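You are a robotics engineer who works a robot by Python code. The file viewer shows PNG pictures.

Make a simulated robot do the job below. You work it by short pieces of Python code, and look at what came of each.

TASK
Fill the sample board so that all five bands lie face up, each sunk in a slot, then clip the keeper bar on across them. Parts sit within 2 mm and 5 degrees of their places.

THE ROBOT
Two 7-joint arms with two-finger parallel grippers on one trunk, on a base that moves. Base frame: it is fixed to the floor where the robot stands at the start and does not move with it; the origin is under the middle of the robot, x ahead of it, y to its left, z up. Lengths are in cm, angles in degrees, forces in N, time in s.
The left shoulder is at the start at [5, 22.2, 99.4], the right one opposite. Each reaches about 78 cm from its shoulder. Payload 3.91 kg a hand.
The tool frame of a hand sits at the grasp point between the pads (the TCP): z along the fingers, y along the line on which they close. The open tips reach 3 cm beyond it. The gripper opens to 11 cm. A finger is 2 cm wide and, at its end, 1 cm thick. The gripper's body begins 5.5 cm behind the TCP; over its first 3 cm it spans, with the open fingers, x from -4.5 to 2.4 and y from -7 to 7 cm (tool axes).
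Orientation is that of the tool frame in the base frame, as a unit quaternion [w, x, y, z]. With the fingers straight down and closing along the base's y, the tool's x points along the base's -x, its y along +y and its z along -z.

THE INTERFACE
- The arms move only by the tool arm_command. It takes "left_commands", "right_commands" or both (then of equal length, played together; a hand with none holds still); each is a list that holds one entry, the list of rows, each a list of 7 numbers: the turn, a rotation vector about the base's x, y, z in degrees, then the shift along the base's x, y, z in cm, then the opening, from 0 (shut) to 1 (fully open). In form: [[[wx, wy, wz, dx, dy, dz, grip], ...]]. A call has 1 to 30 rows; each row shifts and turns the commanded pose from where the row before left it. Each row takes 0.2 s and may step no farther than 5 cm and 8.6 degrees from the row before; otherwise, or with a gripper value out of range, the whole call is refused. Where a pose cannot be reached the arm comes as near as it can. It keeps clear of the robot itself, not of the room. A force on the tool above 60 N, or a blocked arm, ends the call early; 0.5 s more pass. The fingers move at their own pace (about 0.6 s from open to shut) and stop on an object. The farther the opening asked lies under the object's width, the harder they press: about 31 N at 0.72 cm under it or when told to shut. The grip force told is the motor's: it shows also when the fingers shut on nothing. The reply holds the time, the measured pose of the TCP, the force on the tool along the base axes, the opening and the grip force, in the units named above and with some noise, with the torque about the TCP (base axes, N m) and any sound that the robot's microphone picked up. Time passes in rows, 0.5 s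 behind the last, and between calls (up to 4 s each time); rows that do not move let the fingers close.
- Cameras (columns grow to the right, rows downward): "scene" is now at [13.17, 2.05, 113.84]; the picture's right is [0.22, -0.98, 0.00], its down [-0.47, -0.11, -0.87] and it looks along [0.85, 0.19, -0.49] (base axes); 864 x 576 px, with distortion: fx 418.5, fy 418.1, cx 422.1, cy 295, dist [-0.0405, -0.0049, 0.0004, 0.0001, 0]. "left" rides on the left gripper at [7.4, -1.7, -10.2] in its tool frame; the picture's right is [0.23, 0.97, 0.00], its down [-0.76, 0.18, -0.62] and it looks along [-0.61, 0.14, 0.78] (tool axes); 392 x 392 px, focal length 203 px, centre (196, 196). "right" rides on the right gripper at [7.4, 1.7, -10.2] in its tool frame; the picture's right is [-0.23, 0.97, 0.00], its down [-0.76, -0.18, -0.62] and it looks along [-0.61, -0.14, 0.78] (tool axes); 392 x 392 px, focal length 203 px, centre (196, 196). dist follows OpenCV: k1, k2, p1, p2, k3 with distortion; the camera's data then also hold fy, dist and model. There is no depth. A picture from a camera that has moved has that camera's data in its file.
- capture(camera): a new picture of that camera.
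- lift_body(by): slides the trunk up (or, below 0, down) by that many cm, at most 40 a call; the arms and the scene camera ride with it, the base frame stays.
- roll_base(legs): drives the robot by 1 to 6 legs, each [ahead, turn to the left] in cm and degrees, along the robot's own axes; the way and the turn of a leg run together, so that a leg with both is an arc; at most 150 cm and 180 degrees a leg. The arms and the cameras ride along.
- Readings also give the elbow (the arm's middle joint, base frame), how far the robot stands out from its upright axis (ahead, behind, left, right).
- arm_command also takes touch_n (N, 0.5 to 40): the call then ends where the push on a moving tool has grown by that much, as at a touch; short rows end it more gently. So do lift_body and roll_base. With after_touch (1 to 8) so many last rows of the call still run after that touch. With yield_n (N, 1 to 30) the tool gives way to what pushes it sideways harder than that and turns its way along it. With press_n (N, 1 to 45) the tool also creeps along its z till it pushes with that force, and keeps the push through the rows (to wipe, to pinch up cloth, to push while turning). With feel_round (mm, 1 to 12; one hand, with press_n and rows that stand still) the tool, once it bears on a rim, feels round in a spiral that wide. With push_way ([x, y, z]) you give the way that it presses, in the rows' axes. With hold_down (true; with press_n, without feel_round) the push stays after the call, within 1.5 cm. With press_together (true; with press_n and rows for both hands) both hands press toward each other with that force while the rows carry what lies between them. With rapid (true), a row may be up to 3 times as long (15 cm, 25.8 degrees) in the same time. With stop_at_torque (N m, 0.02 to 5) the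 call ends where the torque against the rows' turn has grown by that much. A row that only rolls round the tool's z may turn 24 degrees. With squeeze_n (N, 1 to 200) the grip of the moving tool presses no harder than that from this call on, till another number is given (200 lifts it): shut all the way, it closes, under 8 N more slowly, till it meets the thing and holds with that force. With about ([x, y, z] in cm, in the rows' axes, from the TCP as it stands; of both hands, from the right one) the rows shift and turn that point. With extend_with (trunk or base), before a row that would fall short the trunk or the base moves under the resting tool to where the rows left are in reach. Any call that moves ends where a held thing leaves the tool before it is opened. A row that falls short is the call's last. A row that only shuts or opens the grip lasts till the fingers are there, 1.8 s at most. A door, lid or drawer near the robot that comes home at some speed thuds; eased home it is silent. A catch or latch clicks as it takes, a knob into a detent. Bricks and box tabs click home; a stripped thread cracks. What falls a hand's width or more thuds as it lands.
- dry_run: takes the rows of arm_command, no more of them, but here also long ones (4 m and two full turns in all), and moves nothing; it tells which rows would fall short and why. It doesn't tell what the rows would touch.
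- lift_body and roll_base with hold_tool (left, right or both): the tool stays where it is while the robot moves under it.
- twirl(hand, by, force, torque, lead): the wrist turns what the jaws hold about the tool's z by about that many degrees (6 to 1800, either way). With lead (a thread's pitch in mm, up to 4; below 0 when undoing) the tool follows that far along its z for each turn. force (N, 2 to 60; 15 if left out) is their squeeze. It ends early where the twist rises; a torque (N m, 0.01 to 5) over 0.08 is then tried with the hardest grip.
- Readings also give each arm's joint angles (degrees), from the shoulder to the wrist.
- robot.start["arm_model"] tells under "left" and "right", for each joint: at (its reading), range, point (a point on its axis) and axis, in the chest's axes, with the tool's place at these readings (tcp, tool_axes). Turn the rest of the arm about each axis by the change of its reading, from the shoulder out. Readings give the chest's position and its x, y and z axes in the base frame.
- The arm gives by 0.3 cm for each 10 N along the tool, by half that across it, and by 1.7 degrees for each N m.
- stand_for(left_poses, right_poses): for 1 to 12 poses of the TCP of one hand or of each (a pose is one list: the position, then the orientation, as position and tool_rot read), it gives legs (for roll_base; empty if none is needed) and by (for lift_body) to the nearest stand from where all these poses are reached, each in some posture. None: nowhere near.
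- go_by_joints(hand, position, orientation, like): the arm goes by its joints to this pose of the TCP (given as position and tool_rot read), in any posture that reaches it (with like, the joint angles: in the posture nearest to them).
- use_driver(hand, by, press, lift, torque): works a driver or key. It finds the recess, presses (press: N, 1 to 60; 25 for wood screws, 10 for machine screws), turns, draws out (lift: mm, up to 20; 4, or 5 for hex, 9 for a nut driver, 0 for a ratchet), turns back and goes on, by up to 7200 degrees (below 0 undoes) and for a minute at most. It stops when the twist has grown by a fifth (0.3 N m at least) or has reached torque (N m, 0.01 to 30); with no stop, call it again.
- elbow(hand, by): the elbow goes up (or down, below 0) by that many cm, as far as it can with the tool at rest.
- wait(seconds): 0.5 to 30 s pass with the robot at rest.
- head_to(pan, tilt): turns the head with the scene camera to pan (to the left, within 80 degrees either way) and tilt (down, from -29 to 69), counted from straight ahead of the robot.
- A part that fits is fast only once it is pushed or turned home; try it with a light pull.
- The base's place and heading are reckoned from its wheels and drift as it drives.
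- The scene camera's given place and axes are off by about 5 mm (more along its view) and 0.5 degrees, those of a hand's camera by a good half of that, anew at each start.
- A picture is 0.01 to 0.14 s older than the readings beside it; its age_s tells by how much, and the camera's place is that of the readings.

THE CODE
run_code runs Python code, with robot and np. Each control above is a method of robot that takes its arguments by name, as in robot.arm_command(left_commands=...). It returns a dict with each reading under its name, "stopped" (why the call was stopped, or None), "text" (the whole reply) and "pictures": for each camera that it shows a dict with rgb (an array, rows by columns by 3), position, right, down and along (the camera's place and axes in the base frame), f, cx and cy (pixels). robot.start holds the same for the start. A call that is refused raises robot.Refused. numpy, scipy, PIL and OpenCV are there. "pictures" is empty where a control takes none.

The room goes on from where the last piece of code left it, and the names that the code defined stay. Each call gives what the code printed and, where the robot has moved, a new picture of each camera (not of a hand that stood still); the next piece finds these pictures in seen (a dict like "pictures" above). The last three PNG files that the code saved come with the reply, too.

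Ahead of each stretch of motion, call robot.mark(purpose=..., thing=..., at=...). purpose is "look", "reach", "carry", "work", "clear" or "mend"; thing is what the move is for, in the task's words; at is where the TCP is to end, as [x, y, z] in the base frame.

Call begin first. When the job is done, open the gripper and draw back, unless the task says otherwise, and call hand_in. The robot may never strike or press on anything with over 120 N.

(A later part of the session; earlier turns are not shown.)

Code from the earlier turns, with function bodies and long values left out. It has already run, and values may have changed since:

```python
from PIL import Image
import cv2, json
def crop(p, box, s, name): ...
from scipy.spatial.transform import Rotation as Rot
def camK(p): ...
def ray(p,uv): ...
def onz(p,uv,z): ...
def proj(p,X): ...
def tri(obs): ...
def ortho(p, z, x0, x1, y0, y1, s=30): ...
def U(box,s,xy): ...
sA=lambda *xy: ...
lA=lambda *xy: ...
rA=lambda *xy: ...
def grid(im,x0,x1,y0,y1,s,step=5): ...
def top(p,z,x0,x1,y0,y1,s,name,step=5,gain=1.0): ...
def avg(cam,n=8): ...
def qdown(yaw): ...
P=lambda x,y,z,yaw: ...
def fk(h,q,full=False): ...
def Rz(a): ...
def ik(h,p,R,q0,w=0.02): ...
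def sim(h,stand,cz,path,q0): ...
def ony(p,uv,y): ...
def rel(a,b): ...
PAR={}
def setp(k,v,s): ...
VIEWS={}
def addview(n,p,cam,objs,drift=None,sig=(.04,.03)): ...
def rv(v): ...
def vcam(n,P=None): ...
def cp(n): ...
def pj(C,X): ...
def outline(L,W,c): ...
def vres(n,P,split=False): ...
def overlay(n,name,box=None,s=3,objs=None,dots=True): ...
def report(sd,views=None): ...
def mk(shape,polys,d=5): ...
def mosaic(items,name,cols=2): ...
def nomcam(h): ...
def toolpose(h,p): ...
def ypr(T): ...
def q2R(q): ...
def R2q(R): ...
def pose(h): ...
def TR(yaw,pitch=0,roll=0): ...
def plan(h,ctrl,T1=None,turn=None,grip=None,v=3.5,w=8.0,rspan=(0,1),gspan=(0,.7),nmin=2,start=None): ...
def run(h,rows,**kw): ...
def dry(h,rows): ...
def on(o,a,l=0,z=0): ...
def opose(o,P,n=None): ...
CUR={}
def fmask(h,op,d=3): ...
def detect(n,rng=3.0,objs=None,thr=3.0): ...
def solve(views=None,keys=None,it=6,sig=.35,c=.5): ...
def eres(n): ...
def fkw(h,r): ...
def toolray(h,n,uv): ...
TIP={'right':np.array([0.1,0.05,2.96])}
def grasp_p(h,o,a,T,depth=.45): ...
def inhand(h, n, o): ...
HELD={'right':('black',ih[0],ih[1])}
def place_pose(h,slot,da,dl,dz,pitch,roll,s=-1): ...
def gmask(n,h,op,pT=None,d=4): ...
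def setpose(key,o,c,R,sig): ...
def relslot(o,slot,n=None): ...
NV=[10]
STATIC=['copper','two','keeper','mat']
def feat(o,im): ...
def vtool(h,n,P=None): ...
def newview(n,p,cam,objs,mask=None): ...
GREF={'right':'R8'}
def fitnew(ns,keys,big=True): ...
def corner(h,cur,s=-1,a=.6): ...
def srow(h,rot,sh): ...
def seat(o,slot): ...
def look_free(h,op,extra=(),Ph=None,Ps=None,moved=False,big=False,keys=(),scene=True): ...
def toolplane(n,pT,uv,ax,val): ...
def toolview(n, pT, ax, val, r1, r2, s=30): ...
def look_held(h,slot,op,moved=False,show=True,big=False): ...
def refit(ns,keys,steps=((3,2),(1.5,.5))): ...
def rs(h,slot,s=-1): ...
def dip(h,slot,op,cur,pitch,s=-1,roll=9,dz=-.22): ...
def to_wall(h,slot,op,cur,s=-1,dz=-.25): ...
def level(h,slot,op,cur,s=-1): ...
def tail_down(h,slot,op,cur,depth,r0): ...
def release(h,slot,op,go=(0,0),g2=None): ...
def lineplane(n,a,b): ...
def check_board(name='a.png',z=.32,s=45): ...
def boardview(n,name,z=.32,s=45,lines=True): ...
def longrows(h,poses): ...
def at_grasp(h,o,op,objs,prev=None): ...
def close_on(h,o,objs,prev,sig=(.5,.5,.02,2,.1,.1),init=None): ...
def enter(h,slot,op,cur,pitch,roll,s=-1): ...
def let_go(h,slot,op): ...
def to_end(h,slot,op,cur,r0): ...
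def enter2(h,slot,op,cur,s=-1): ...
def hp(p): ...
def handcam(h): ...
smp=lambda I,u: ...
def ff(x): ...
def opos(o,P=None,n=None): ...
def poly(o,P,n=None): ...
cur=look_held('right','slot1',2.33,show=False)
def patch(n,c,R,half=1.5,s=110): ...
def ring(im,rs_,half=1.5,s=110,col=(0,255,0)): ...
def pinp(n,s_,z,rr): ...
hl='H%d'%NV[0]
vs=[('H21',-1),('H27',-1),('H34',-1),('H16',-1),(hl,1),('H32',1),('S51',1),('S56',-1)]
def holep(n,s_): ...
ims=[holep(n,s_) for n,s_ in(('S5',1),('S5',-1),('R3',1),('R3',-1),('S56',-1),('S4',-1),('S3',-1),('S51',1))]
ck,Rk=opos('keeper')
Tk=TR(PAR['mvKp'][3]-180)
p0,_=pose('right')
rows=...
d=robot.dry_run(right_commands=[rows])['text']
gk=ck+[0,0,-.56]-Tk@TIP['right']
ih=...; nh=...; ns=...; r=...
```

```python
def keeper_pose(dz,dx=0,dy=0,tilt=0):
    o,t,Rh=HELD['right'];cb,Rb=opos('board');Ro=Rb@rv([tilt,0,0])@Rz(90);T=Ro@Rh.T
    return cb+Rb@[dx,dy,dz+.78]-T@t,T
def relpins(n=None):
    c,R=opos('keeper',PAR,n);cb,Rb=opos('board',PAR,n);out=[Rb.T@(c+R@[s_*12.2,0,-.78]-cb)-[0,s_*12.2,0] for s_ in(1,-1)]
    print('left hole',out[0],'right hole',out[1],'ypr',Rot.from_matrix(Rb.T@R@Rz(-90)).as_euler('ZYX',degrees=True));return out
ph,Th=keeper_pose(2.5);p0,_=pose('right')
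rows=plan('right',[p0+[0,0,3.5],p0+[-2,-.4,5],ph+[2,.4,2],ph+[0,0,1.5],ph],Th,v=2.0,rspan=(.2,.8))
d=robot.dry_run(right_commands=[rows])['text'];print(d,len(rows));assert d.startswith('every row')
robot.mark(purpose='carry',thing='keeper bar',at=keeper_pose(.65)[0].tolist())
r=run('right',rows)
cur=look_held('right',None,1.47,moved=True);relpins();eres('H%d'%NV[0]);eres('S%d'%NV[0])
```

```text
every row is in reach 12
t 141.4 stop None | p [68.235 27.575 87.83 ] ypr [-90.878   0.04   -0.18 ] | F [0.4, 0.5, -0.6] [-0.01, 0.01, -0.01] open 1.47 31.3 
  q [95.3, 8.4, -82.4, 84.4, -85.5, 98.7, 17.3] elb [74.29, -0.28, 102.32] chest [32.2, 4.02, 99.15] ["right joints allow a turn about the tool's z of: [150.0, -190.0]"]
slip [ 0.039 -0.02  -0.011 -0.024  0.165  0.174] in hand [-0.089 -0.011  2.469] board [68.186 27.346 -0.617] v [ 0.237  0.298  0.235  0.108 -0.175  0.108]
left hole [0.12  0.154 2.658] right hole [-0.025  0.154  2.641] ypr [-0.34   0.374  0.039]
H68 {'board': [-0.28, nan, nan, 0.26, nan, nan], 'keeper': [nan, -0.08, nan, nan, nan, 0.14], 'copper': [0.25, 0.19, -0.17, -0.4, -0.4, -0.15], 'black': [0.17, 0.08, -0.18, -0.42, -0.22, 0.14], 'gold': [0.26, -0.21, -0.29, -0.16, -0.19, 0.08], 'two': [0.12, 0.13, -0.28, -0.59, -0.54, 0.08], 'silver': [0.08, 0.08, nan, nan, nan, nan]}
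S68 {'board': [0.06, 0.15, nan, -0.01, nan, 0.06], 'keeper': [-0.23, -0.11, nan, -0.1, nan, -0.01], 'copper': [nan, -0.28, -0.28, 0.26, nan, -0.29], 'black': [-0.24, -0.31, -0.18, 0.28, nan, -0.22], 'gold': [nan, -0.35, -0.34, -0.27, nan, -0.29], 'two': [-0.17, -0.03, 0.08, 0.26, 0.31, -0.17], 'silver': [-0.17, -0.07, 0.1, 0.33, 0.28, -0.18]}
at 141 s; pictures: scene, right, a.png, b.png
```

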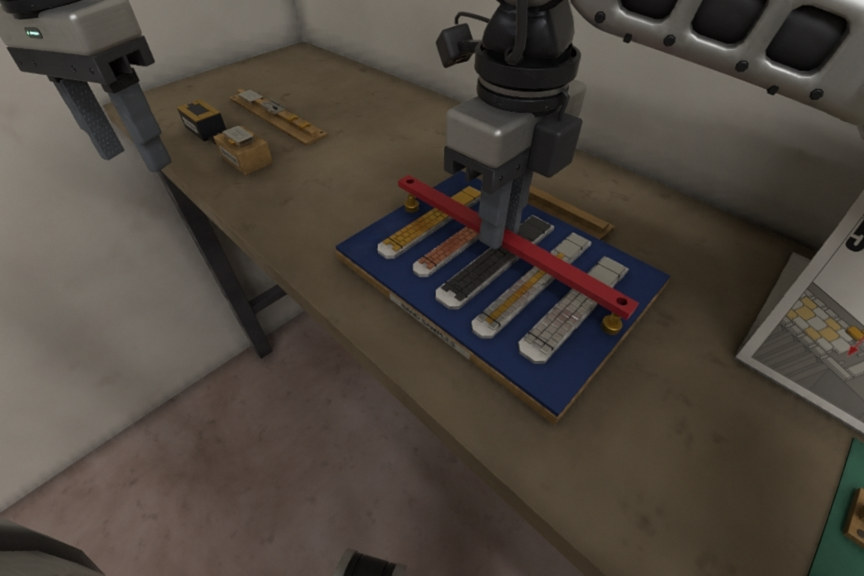

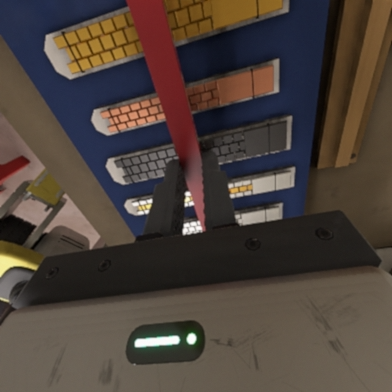

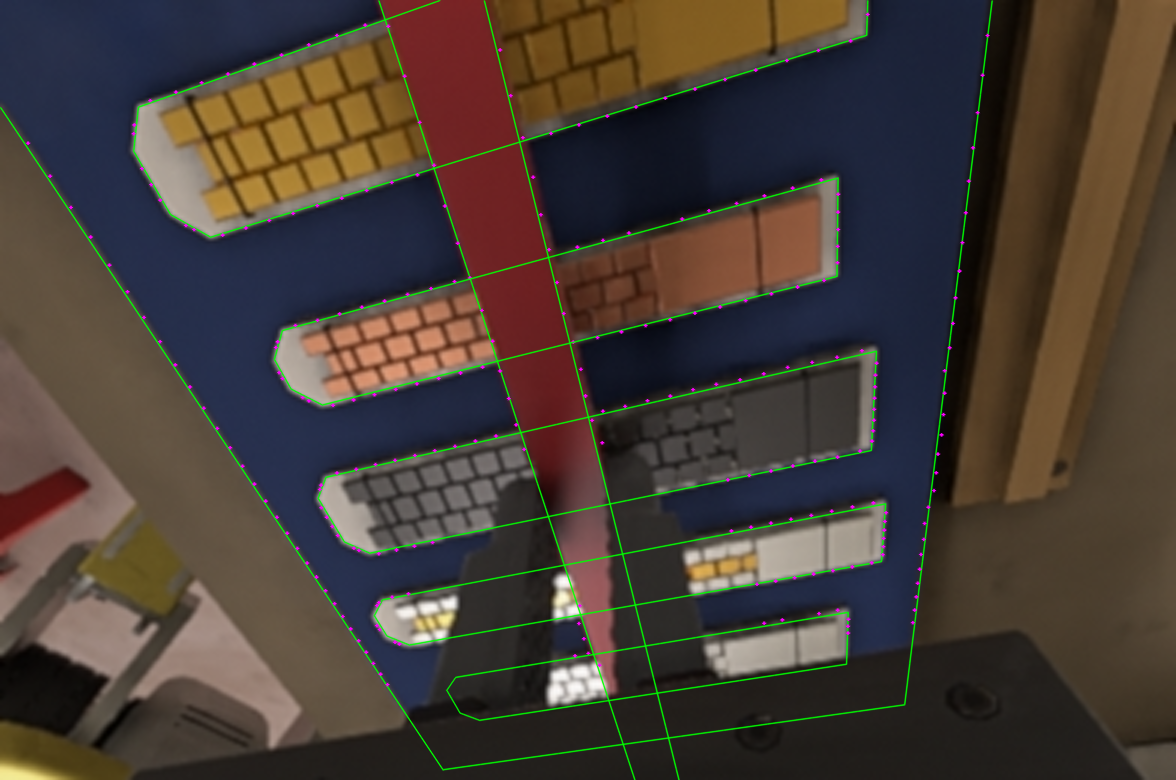

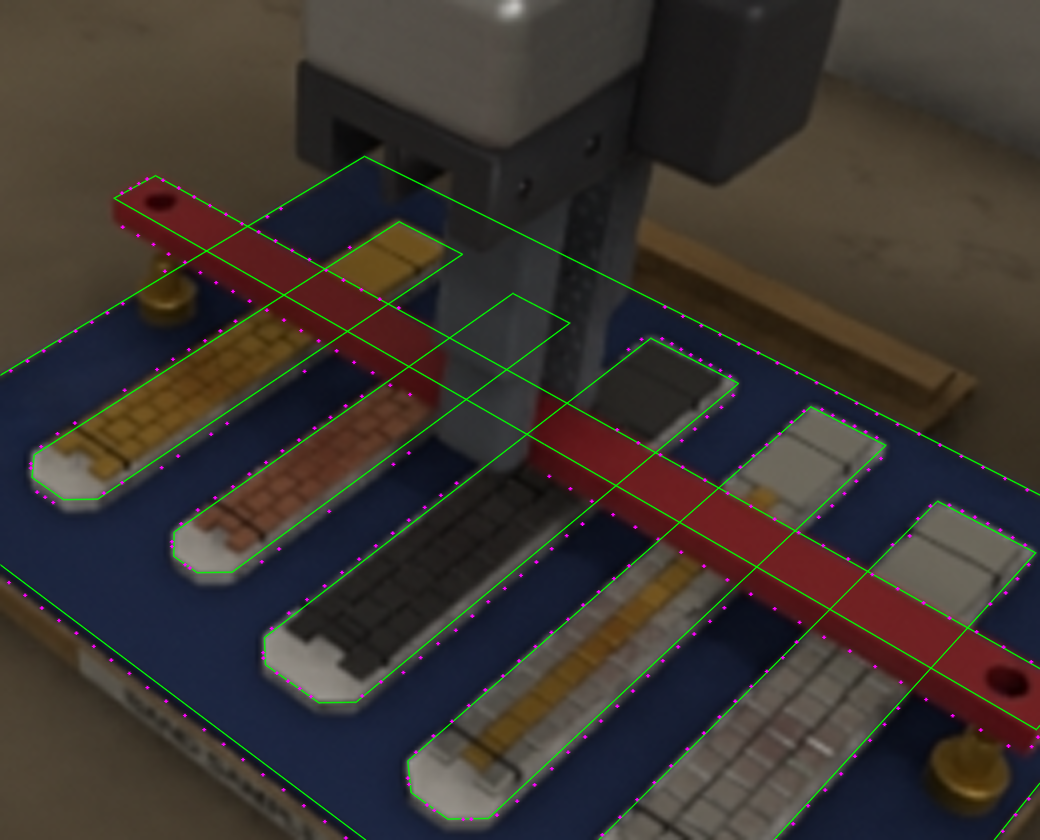

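```python
ph,Th=keeper_pose(2.05)
r=run('right',plan('right',[ph+[0,0,.3],ph],Th,v=.25,start=cur),touch_n=2.5)
cur=look_held('right',None,1.47,show=False);relpins()
def kshow(name='a.png'):
    n='S%d'%NV[0];ims=[holep(n,1),holep(n,-1),pinp(n,1,.65,[.8]),pinp(n,-1,.65,[.8])];Image.fromarray(np.hstack(ims)).save(name)
    mosaic([(VIEWS[n]['p'],(385,168,445,223),11),(VIEWS[n]['p'],(585,288,645,343),11)],'b.png')
kshow()
```

```text
t 142.7 stop None | p [68.127 27.517 87.134] ypr [-90.43    0.133  -0.04 ] | F [0.0, -0.2, -0.6] [0.04, 0.02, 0.04] open 1.47 30.8 
  q [94.6, 8.6, -82.8, 85.0, -86.0, 98.1, 17.0] elb [74.59, -0.51, 101.86] chest [32.2, 4.02, 99.15] ["right joints allow a turn about the tool's z of: [150.0, -190.0]"]
slip [ 0.005  0.008 -0.003 -0.023  0.353 -0.097] in hand [-0.125  0.017  2.478] board [68.186 27.346 -0.617] v [ 0.301  0.329  0.292  0.171 -0.167  0.086]
left hole [-0.058  0.048  2.035] right hole [0.114 0.048 1.918] ypr [0.404 0.308 0.273]
at 143 s; pictures: scene, right, a.png, b.png
```

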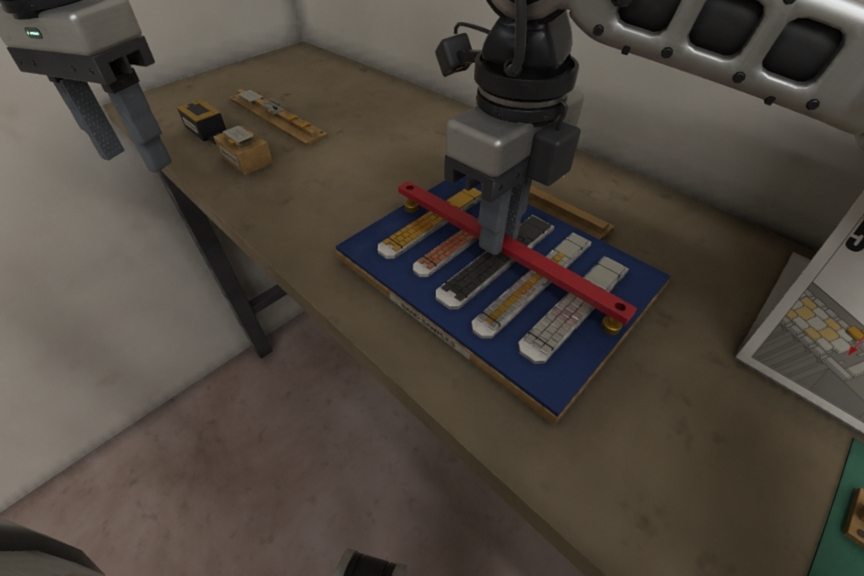

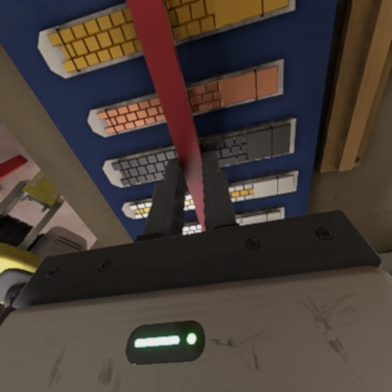

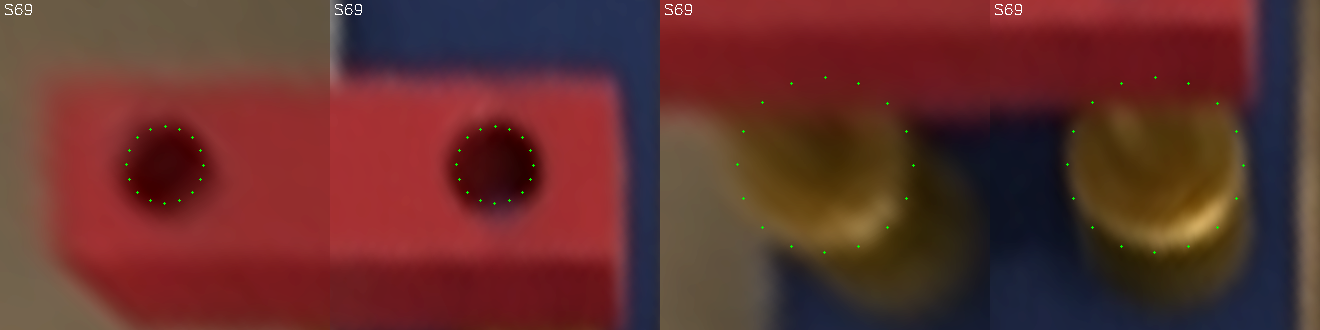

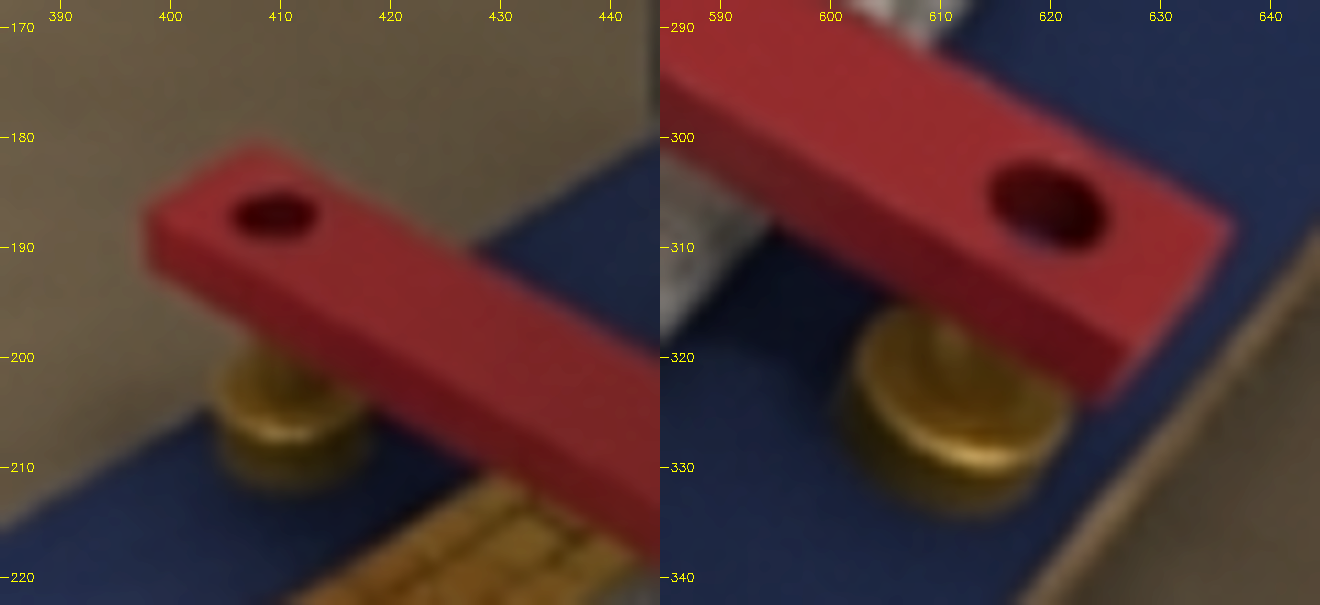

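```python
rows=[srow('right',[-.08,0,-.09],[-.01,-.015,-.06])]*2+[srow('right',[0,0,0],[0,0,-.08])]*7
r=run('right',rows,touch_n=5)
cur=look_held('right',None,1.47,moved=True,show=False);relpins();kshow()
```

```text
t 144.8 stop None | p [68.201 27.494 86.5  ] ypr [-90.753  -0.33    0.441] | F [2.2, -1.5, 1.9] [0.03, -0.09, -0.07] open 1.47 31.4 
  q [94.3, 8.4, -83.5, 85.1, -86.7, 97.8, 17.6] elb [74.56, -0.14, 101.59] chest [32.2, 4.0, 99.16] ["right joints allow a turn about the tool's z of: [150.0, -190.0]"]
slip [ 0.017 -0.014 -0.011 -0.027  0.27   0.103] in hand [-0.112 -0.005  2.469] board [68.195 27.347 -0.628] v [ 0.273  0.308  0.366  0.058 -0.153  0.055]
left hole [0.002 0.048 1.329] right hole [-0.014  0.048  1.432] ypr [-0.037 -0.154 -0.241]
at 145 s; pictures: scene, right, a.png, b.png
```

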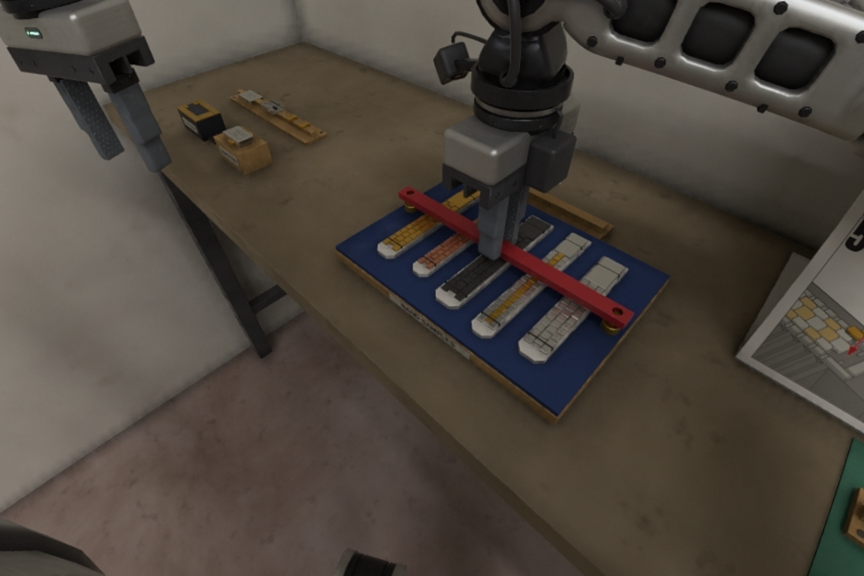

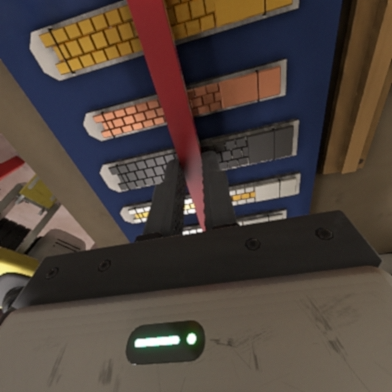

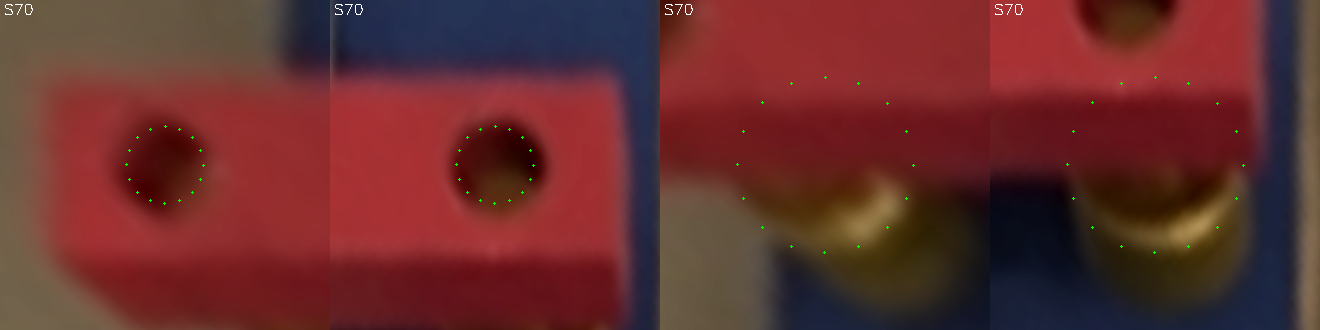

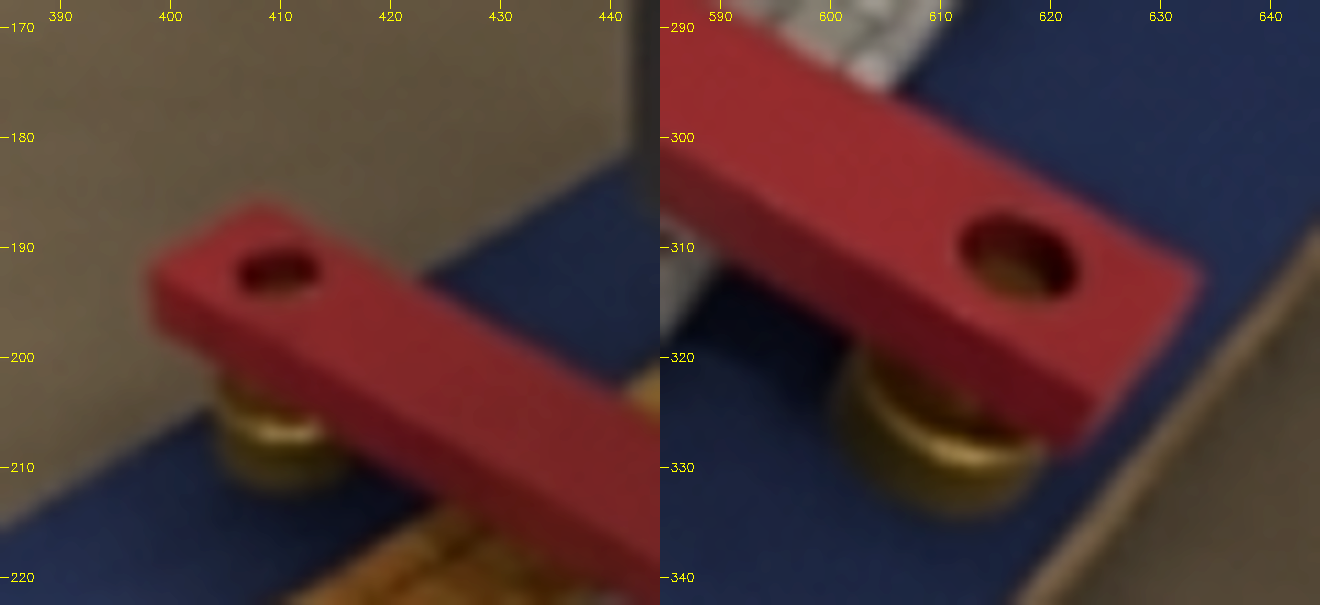

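```python
robot.mark(purpose='work',thing='keeper bar',at=keeper_pose(.65)[0].tolist())
rows=[srow('right',[.04,0,0],[.01,-.01,-.1])]*3+[srow('right',[0,0,0],[0,0,-.1])]*12
r=run('right',rows,touch_n=25)
cur=look_held('right',None,1.47,moved=True,show=False);relpins();kshow()
```

```text
t 148.1 stop None | p [68.29  27.406 85.922] ypr [-90.368   0.42    0.49 ] | F [-0.7, -1.0, 20.7] [-0.12, 0.03, -0.01] open 1.47 30.9 
  q [93.5, 9.1, -83.8, 86.0, -87.5, 96.7, 17.4] elb [74.77, -0.3, 101.03] chest [32.04, 3.98, 99.2] ["right joints allow a turn about the tool's z of: [150.0, -190.0]", 'heard: snap']
slip [ 0.015  0.009 -0.002 -0.017  0.042  0.033] in hand [-0.113  0.018  2.478] board [68.185 27.357 -0.602] v [ 0.359  0.42   0.212  0.016 -0.195  0.078]
left hole [0.014 0.005 0.802] right hole [0.099 0.006 0.718] ypr [ 0.199 -0.181  0.197]
at 148 s; pictures: scene, right, a.png, b.png
```

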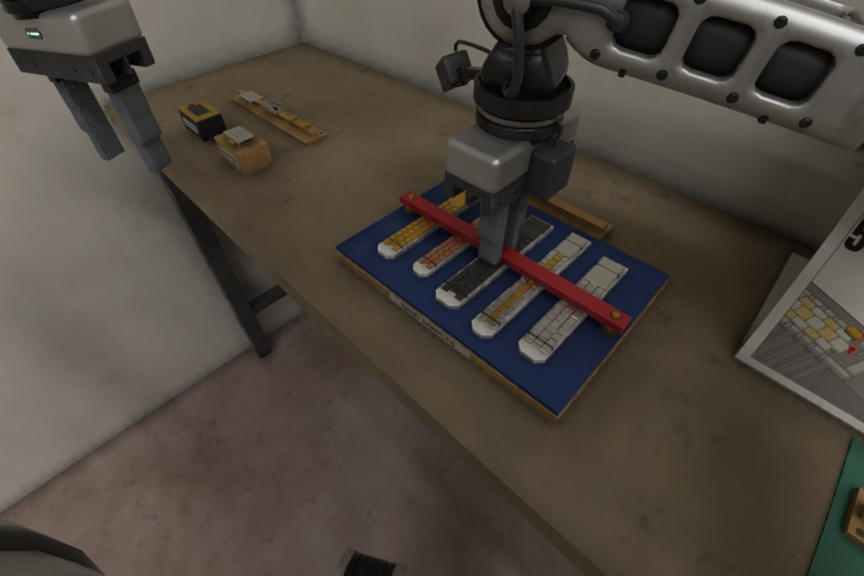

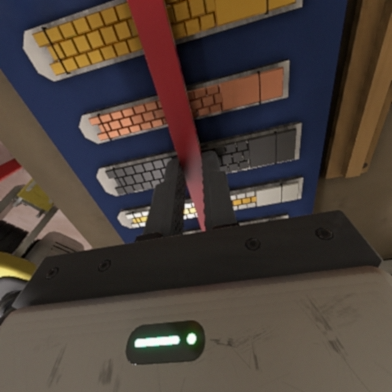

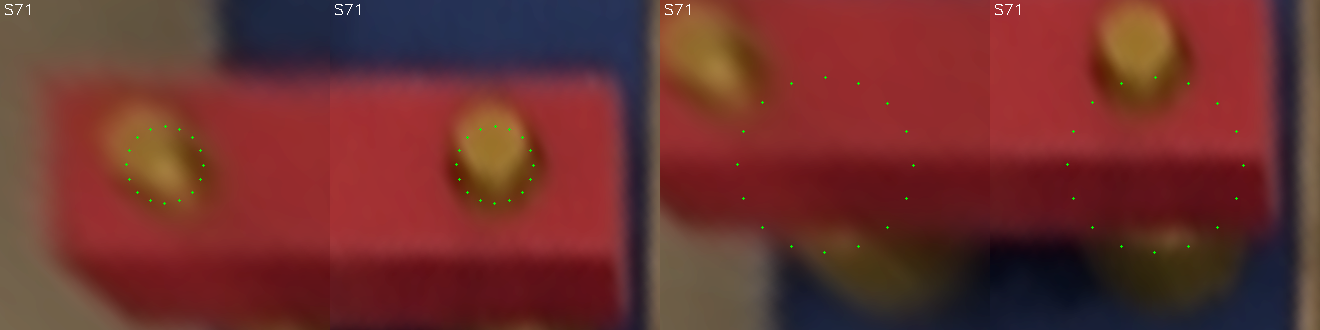

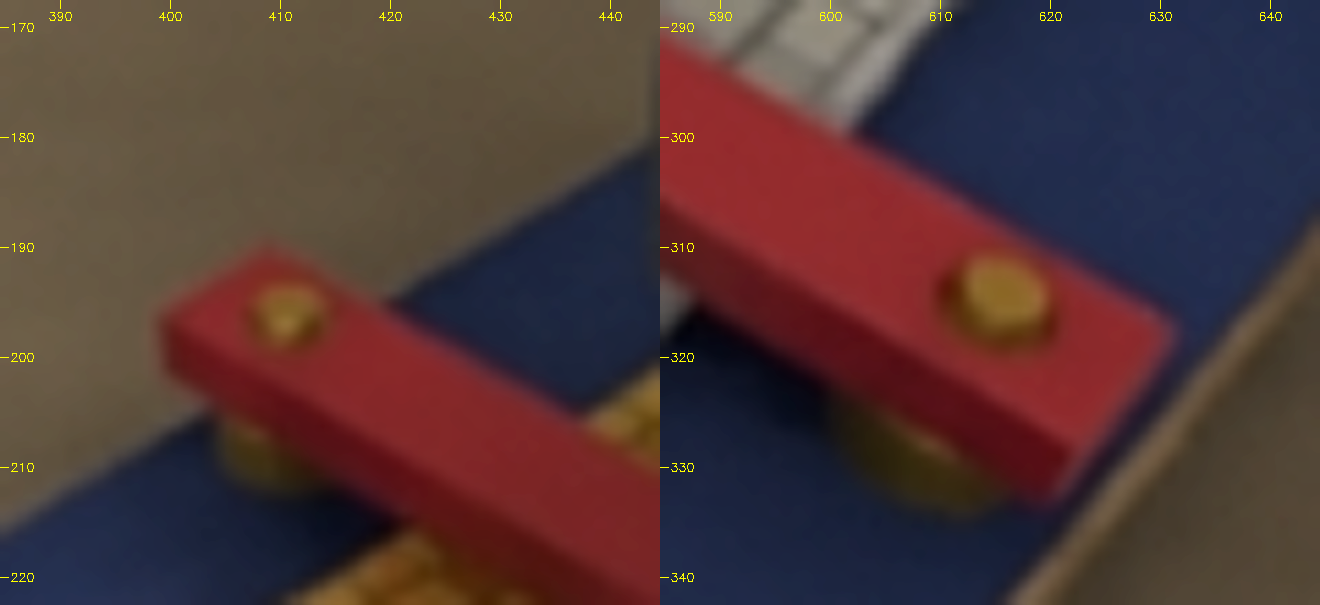

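```python
Sprev=VIEWS['S%d'%NV[0]]['p']
r=run('right',[srow('right',[-.03,0,0],[0,0,-.09])]*3,touch_n=12)
cur=look_held('right',None,1.47,show=False);relpins();kshow()
fz=r['right_wrist_force'][2];up=(fz-2)*.03
r=run('right',[srow('right',[0,0,0],[0,0,up/4])]*4)
```

```text
t 148.9 stop None | p [68.198 27.375 85.924] ypr [-90.475   0.62    0.55 ] | F [0.4, -0.2, 26.3] [-0.08, 0.03, -0.05] open 1.47 31.1 
  q [93.4, 9.1, -83.8, 86.1, -87.7, 96.6, 17.5] elb [74.92, -0.75, 101.09] chest [32.01, 3.96, 99.2] ["right joints allow a turn about the tool's z of: [150.0, -190.0]"]
slip [ 0.022  0.006 -0.006 -0.019 -0.149  0.021] in hand [-0.105  0.015  2.473] board [68.185 27.357 -0.602] v [ 0.38   0.325  0.255  0.078 -0.24   0.058]
left hole [0.016 0.012 0.796] right hole [0.1   0.013 0.722] ypr [ 0.197 -0.285  0.174]
t 149.9 stop None | p [68.202 27.384 85.926] ypr [-90.475   0.617   0.52 ] | F [0.9, -1.2, 9.3] [0.11, -0.09, 0.0] open 1.47 30.4 
  q [93.5, 9.2, -83.7, 86.3, -87.6, 96.6, 17.6] elb [74.71, -0.68, 101.2] chest [32.08, 4.0, 99.17] ["right joints allow a turn about the tool's z of: [150.0, -190.0]"]
at 150 s; pictures: scene, a.png, b.png
```

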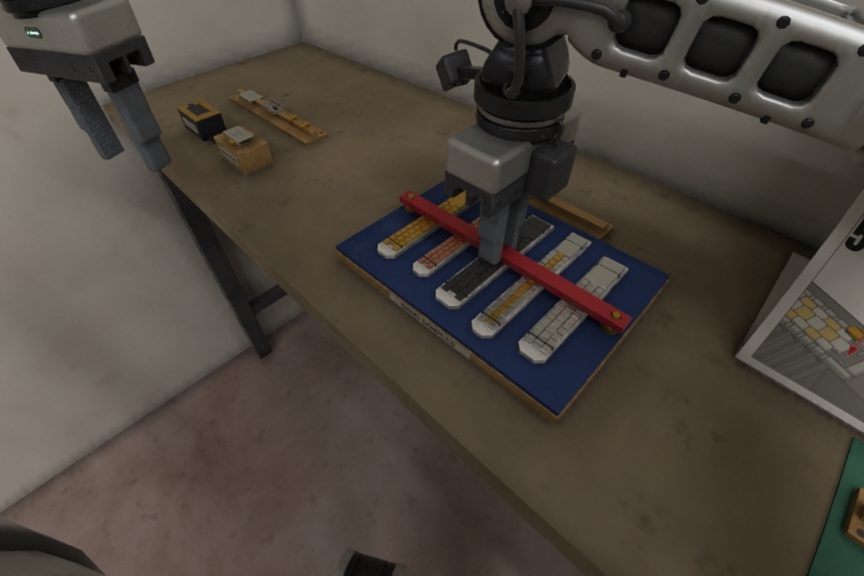

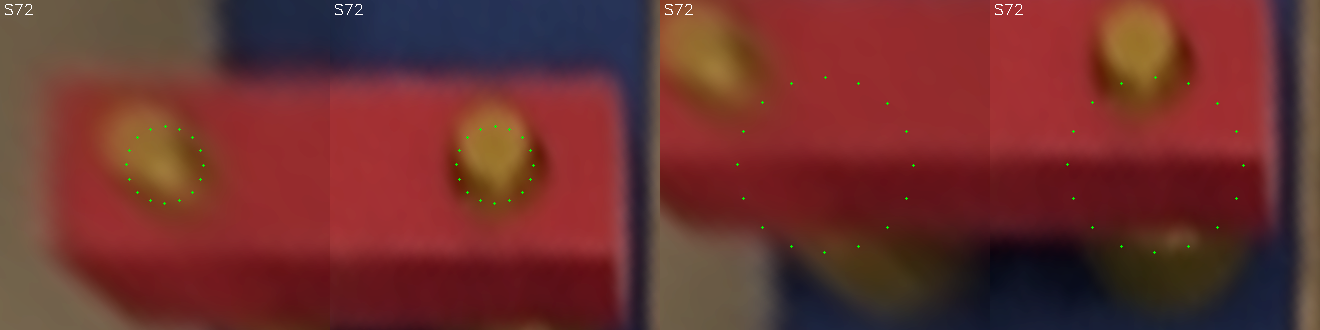

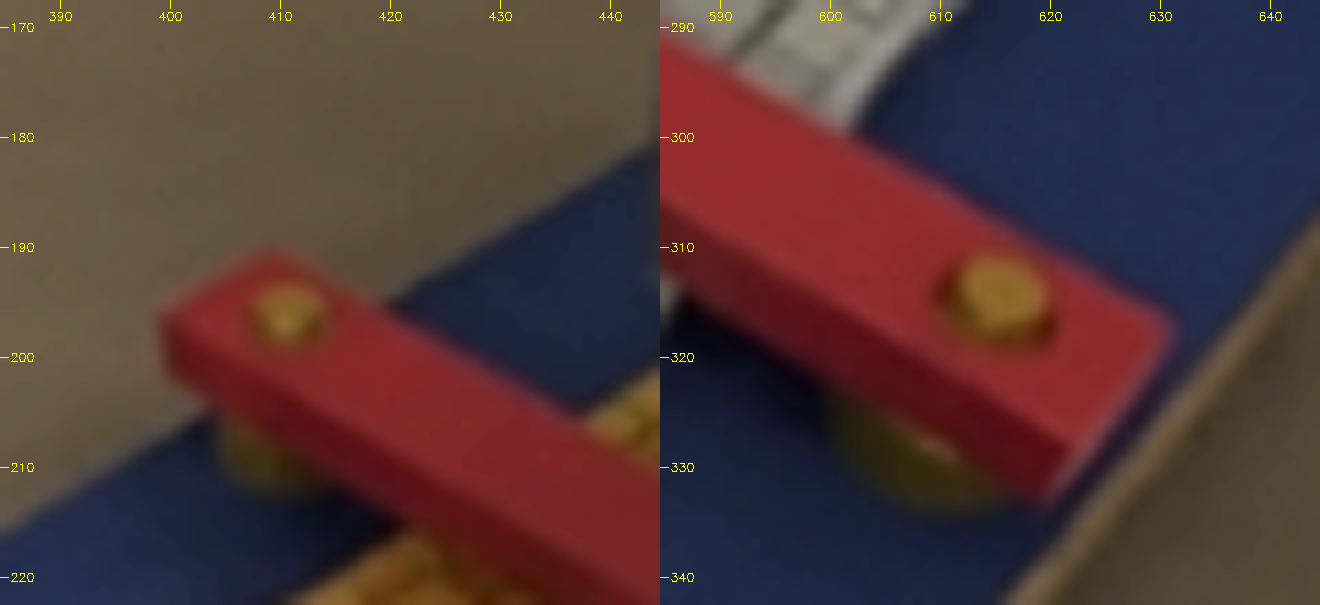

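```python
r=run('right',[srow('right',[0,0,0],[0,0,.12])]*3+[srow('right',[0,0,0],[0,0,.05])]*6,touch_n=13)
cur=look_held('right',None,1.47,moved=True,show=False);relpins();kshow()
```

```text
t 152.0 stop None | p [68.33  27.429 86.036] ypr [-90.477   0.252   0.402] | F [-0.1, -1.7, -3.1] [0.31, -0.01, -0.02] open 1.47 30.9 
  q [93.6, 9.0, -83.8, 86.1, -87.4, 96.8, 17.6] elb [74.82, -0.49, 101.14] chest [32.18, 4.12, 99.07] ["right joints allow a turn about the tool's z of: [150.0, -190.0]"]
slip [ 0.021  0.005 -0.005 -0.011 -0.026  0.029] in hand [-0.106  0.014  2.475] board [68.204 27.36  -0.626] v [ 0.223  0.362  0.222 -0.009 -0.222  0.182]
left hole [0.022 0.013 0.778] right hole [0.091 0.013 0.742] ypr [ 0.163 -0.157  0.084]
at 152 s; pictures: scene, a.png, b.png
```

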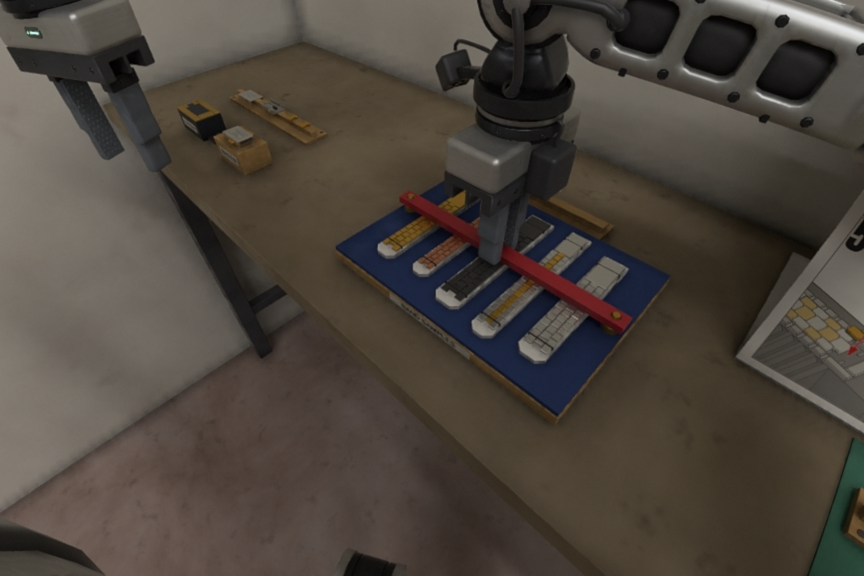

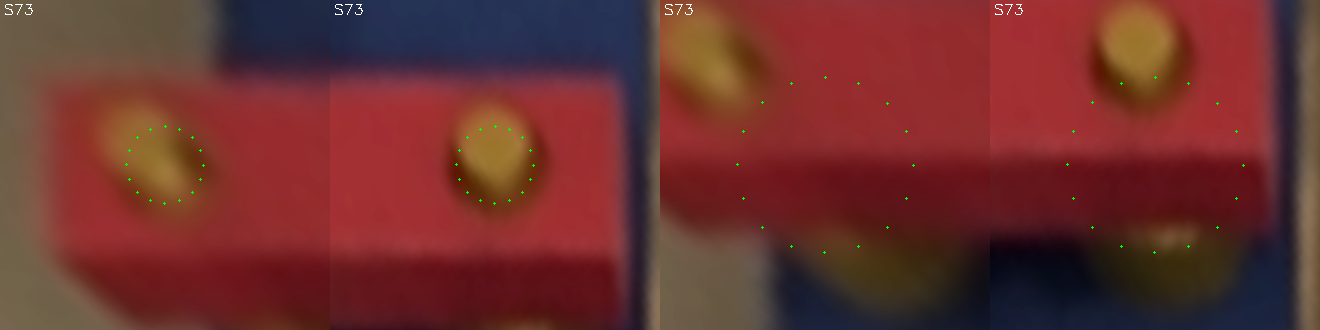

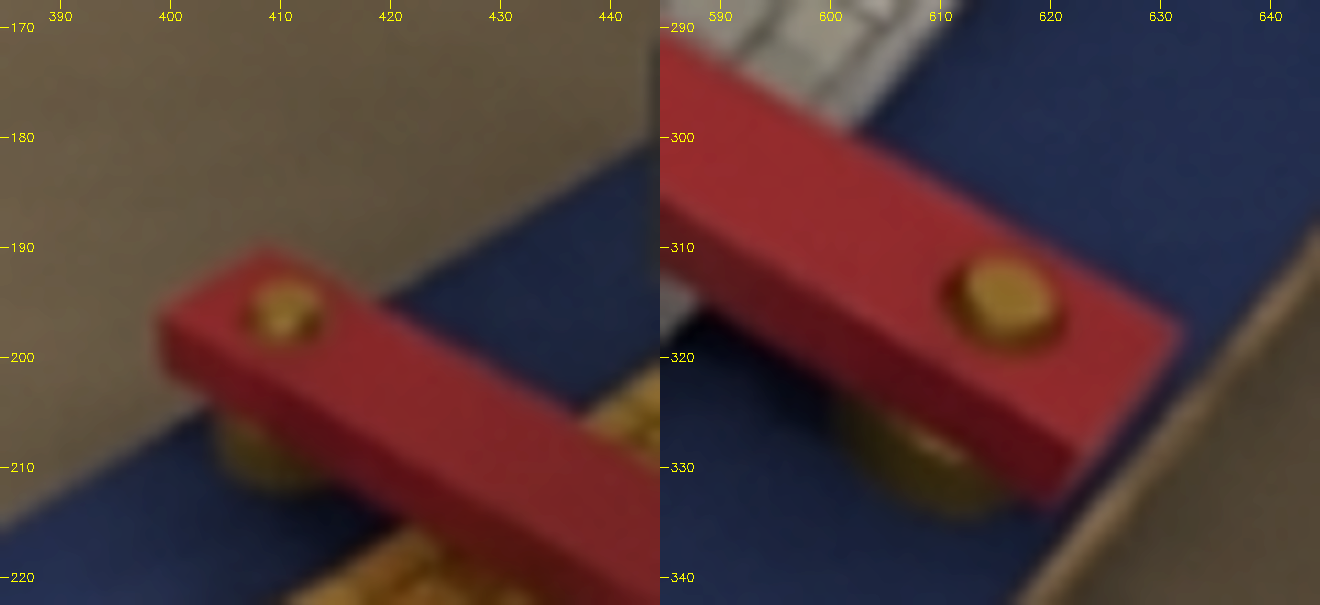

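```python
r=run('right',[srow('right',[.25,0,0],[0,-.005,0.005])]*4,about=[0,0,-2.9])
cur=look_held('right',None,1.47,moved=True,show=False);relpins();kshow()
```

```text
t 152.8 stop None | p [68.152 27.389 85.889] ypr [-90.468   0.421   0.234] | F [0.1, 1.3, -4.9] [-0.09, -0.1, -0.01] open 1.47 31.1 
  q [93.5, 9.2, -83.7, 86.2, -87.3, 96.7, 17.6] elb [74.69, -0.54, 101.12] chest [32.18, 4.14, 99.07] ["right joints allow a turn about the tool's z of: [150.0, -190.0]"]
slip [ 0.015  0.004 -0.009 -0.019  0.002  0.007] in hand [-0.112  0.013  2.47 ] board [68.187 27.351 -0.594] v [ 0.297  0.328  0.228  0.142 -0.197  0.028]
left hole [0.013 0.005 0.807] right hole [0.093 0.006 0.72 ] ypr [ 0.189 -0.003  0.203]
at 153 s; pictures: scene, a.png, b.png
```

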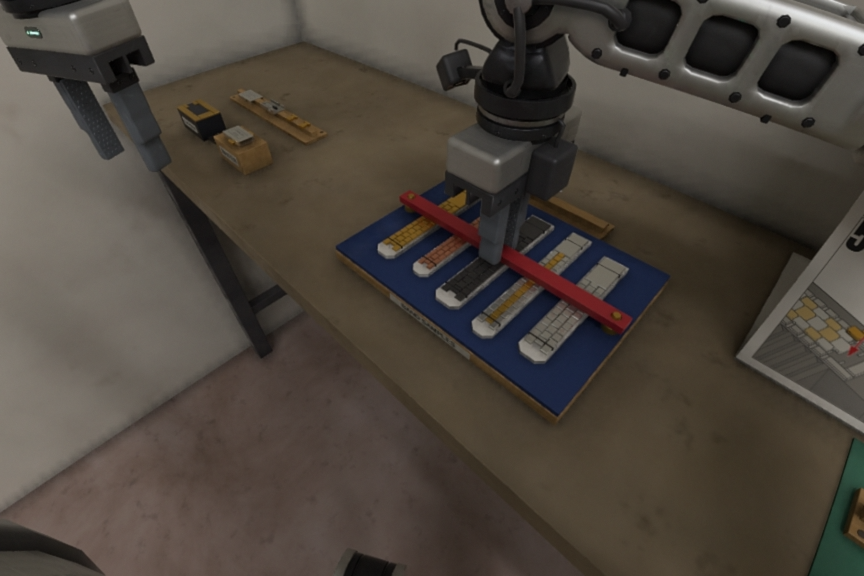

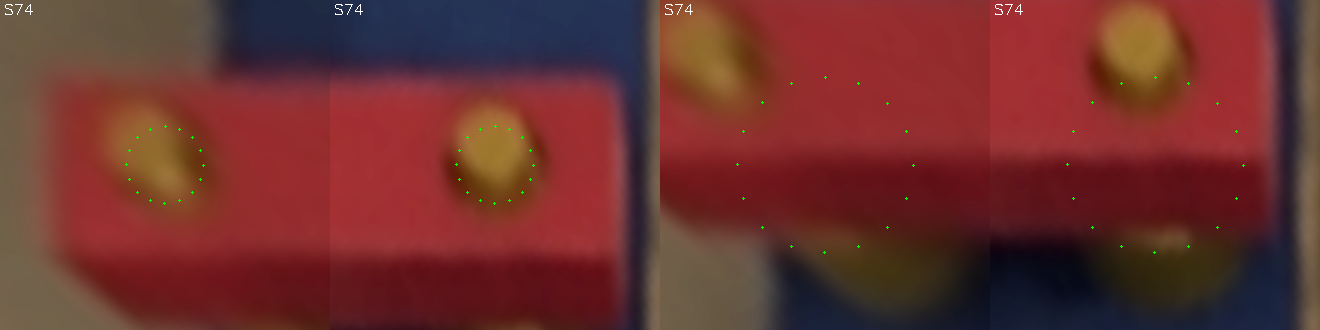

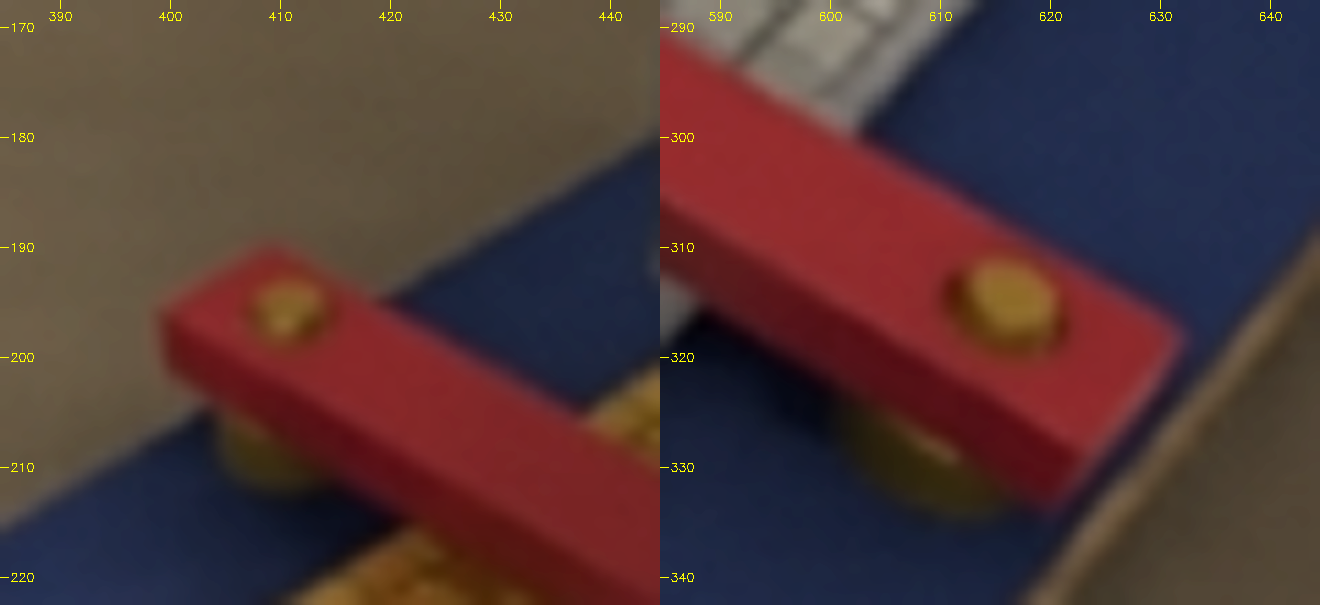

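```python
robot.mark(purpose='clear',thing='keeper bar',at=[64.5,26,99])
r=run('right',[[0,0,0,0,0,-.08,0.],[0,0,0,0,0,-.06,0.],[0,0,0,0,0,0,.28],[0,0,0,0,0,0,.28]])
assert r['right_opening']>2.4
p0,T0=pose('right')
r=run('right',plan('right',[p0+[0,0,7],[64.5,26,99]],T0,grip=1.0,gspan=(.2,.9),v=3))
nh,ns=look_free('right',r['right_opening'],moved=True);print(PAR[CUR['board']],PAR['board'][:4])
boardview(ns,'a.png');boardview(nh,'b.png')
```

```text
t 153.9 stop None | p [68.295 27.339 86.054] ypr [-90.557   1.18    0.196] | F [-1.0, -0.2, -0.2] [-0.04, -0.01, -0.04] open 3.1 0.1 
  q [93.5, 9.7, -83.5, 86.9, -87.5, 96.3, 17.8] elb [74.69, -0.78, 101.31] chest [32.16, 4.12, 99.08] ["right joints allow a turn about the tool's z of: [150.0, -190.0]"]
t 155.8 stop None | p [64.545 26.033 98.976] ypr [-90.477   0.883   0.029] | F [1.3, 0.7, -0.1] [0.0, -0.04, 0.01] open 10.95 0.0 
  q [112.5, 7.9, -82.1, 84.3, -68.8, 101.6, 20.6] elb [72.41, -1.12, 110.75] chest [32.17, 4.12, 99.12] ["right joints allow a turn about the tool's z of: [190.0, -190.0]"]
[68.197 27.341  0.    -0.604  0.    -0.   ] [64.258 26.629 81.773 -1.525]
at 156 s; pictures: scene, right, a.png, b.png
```

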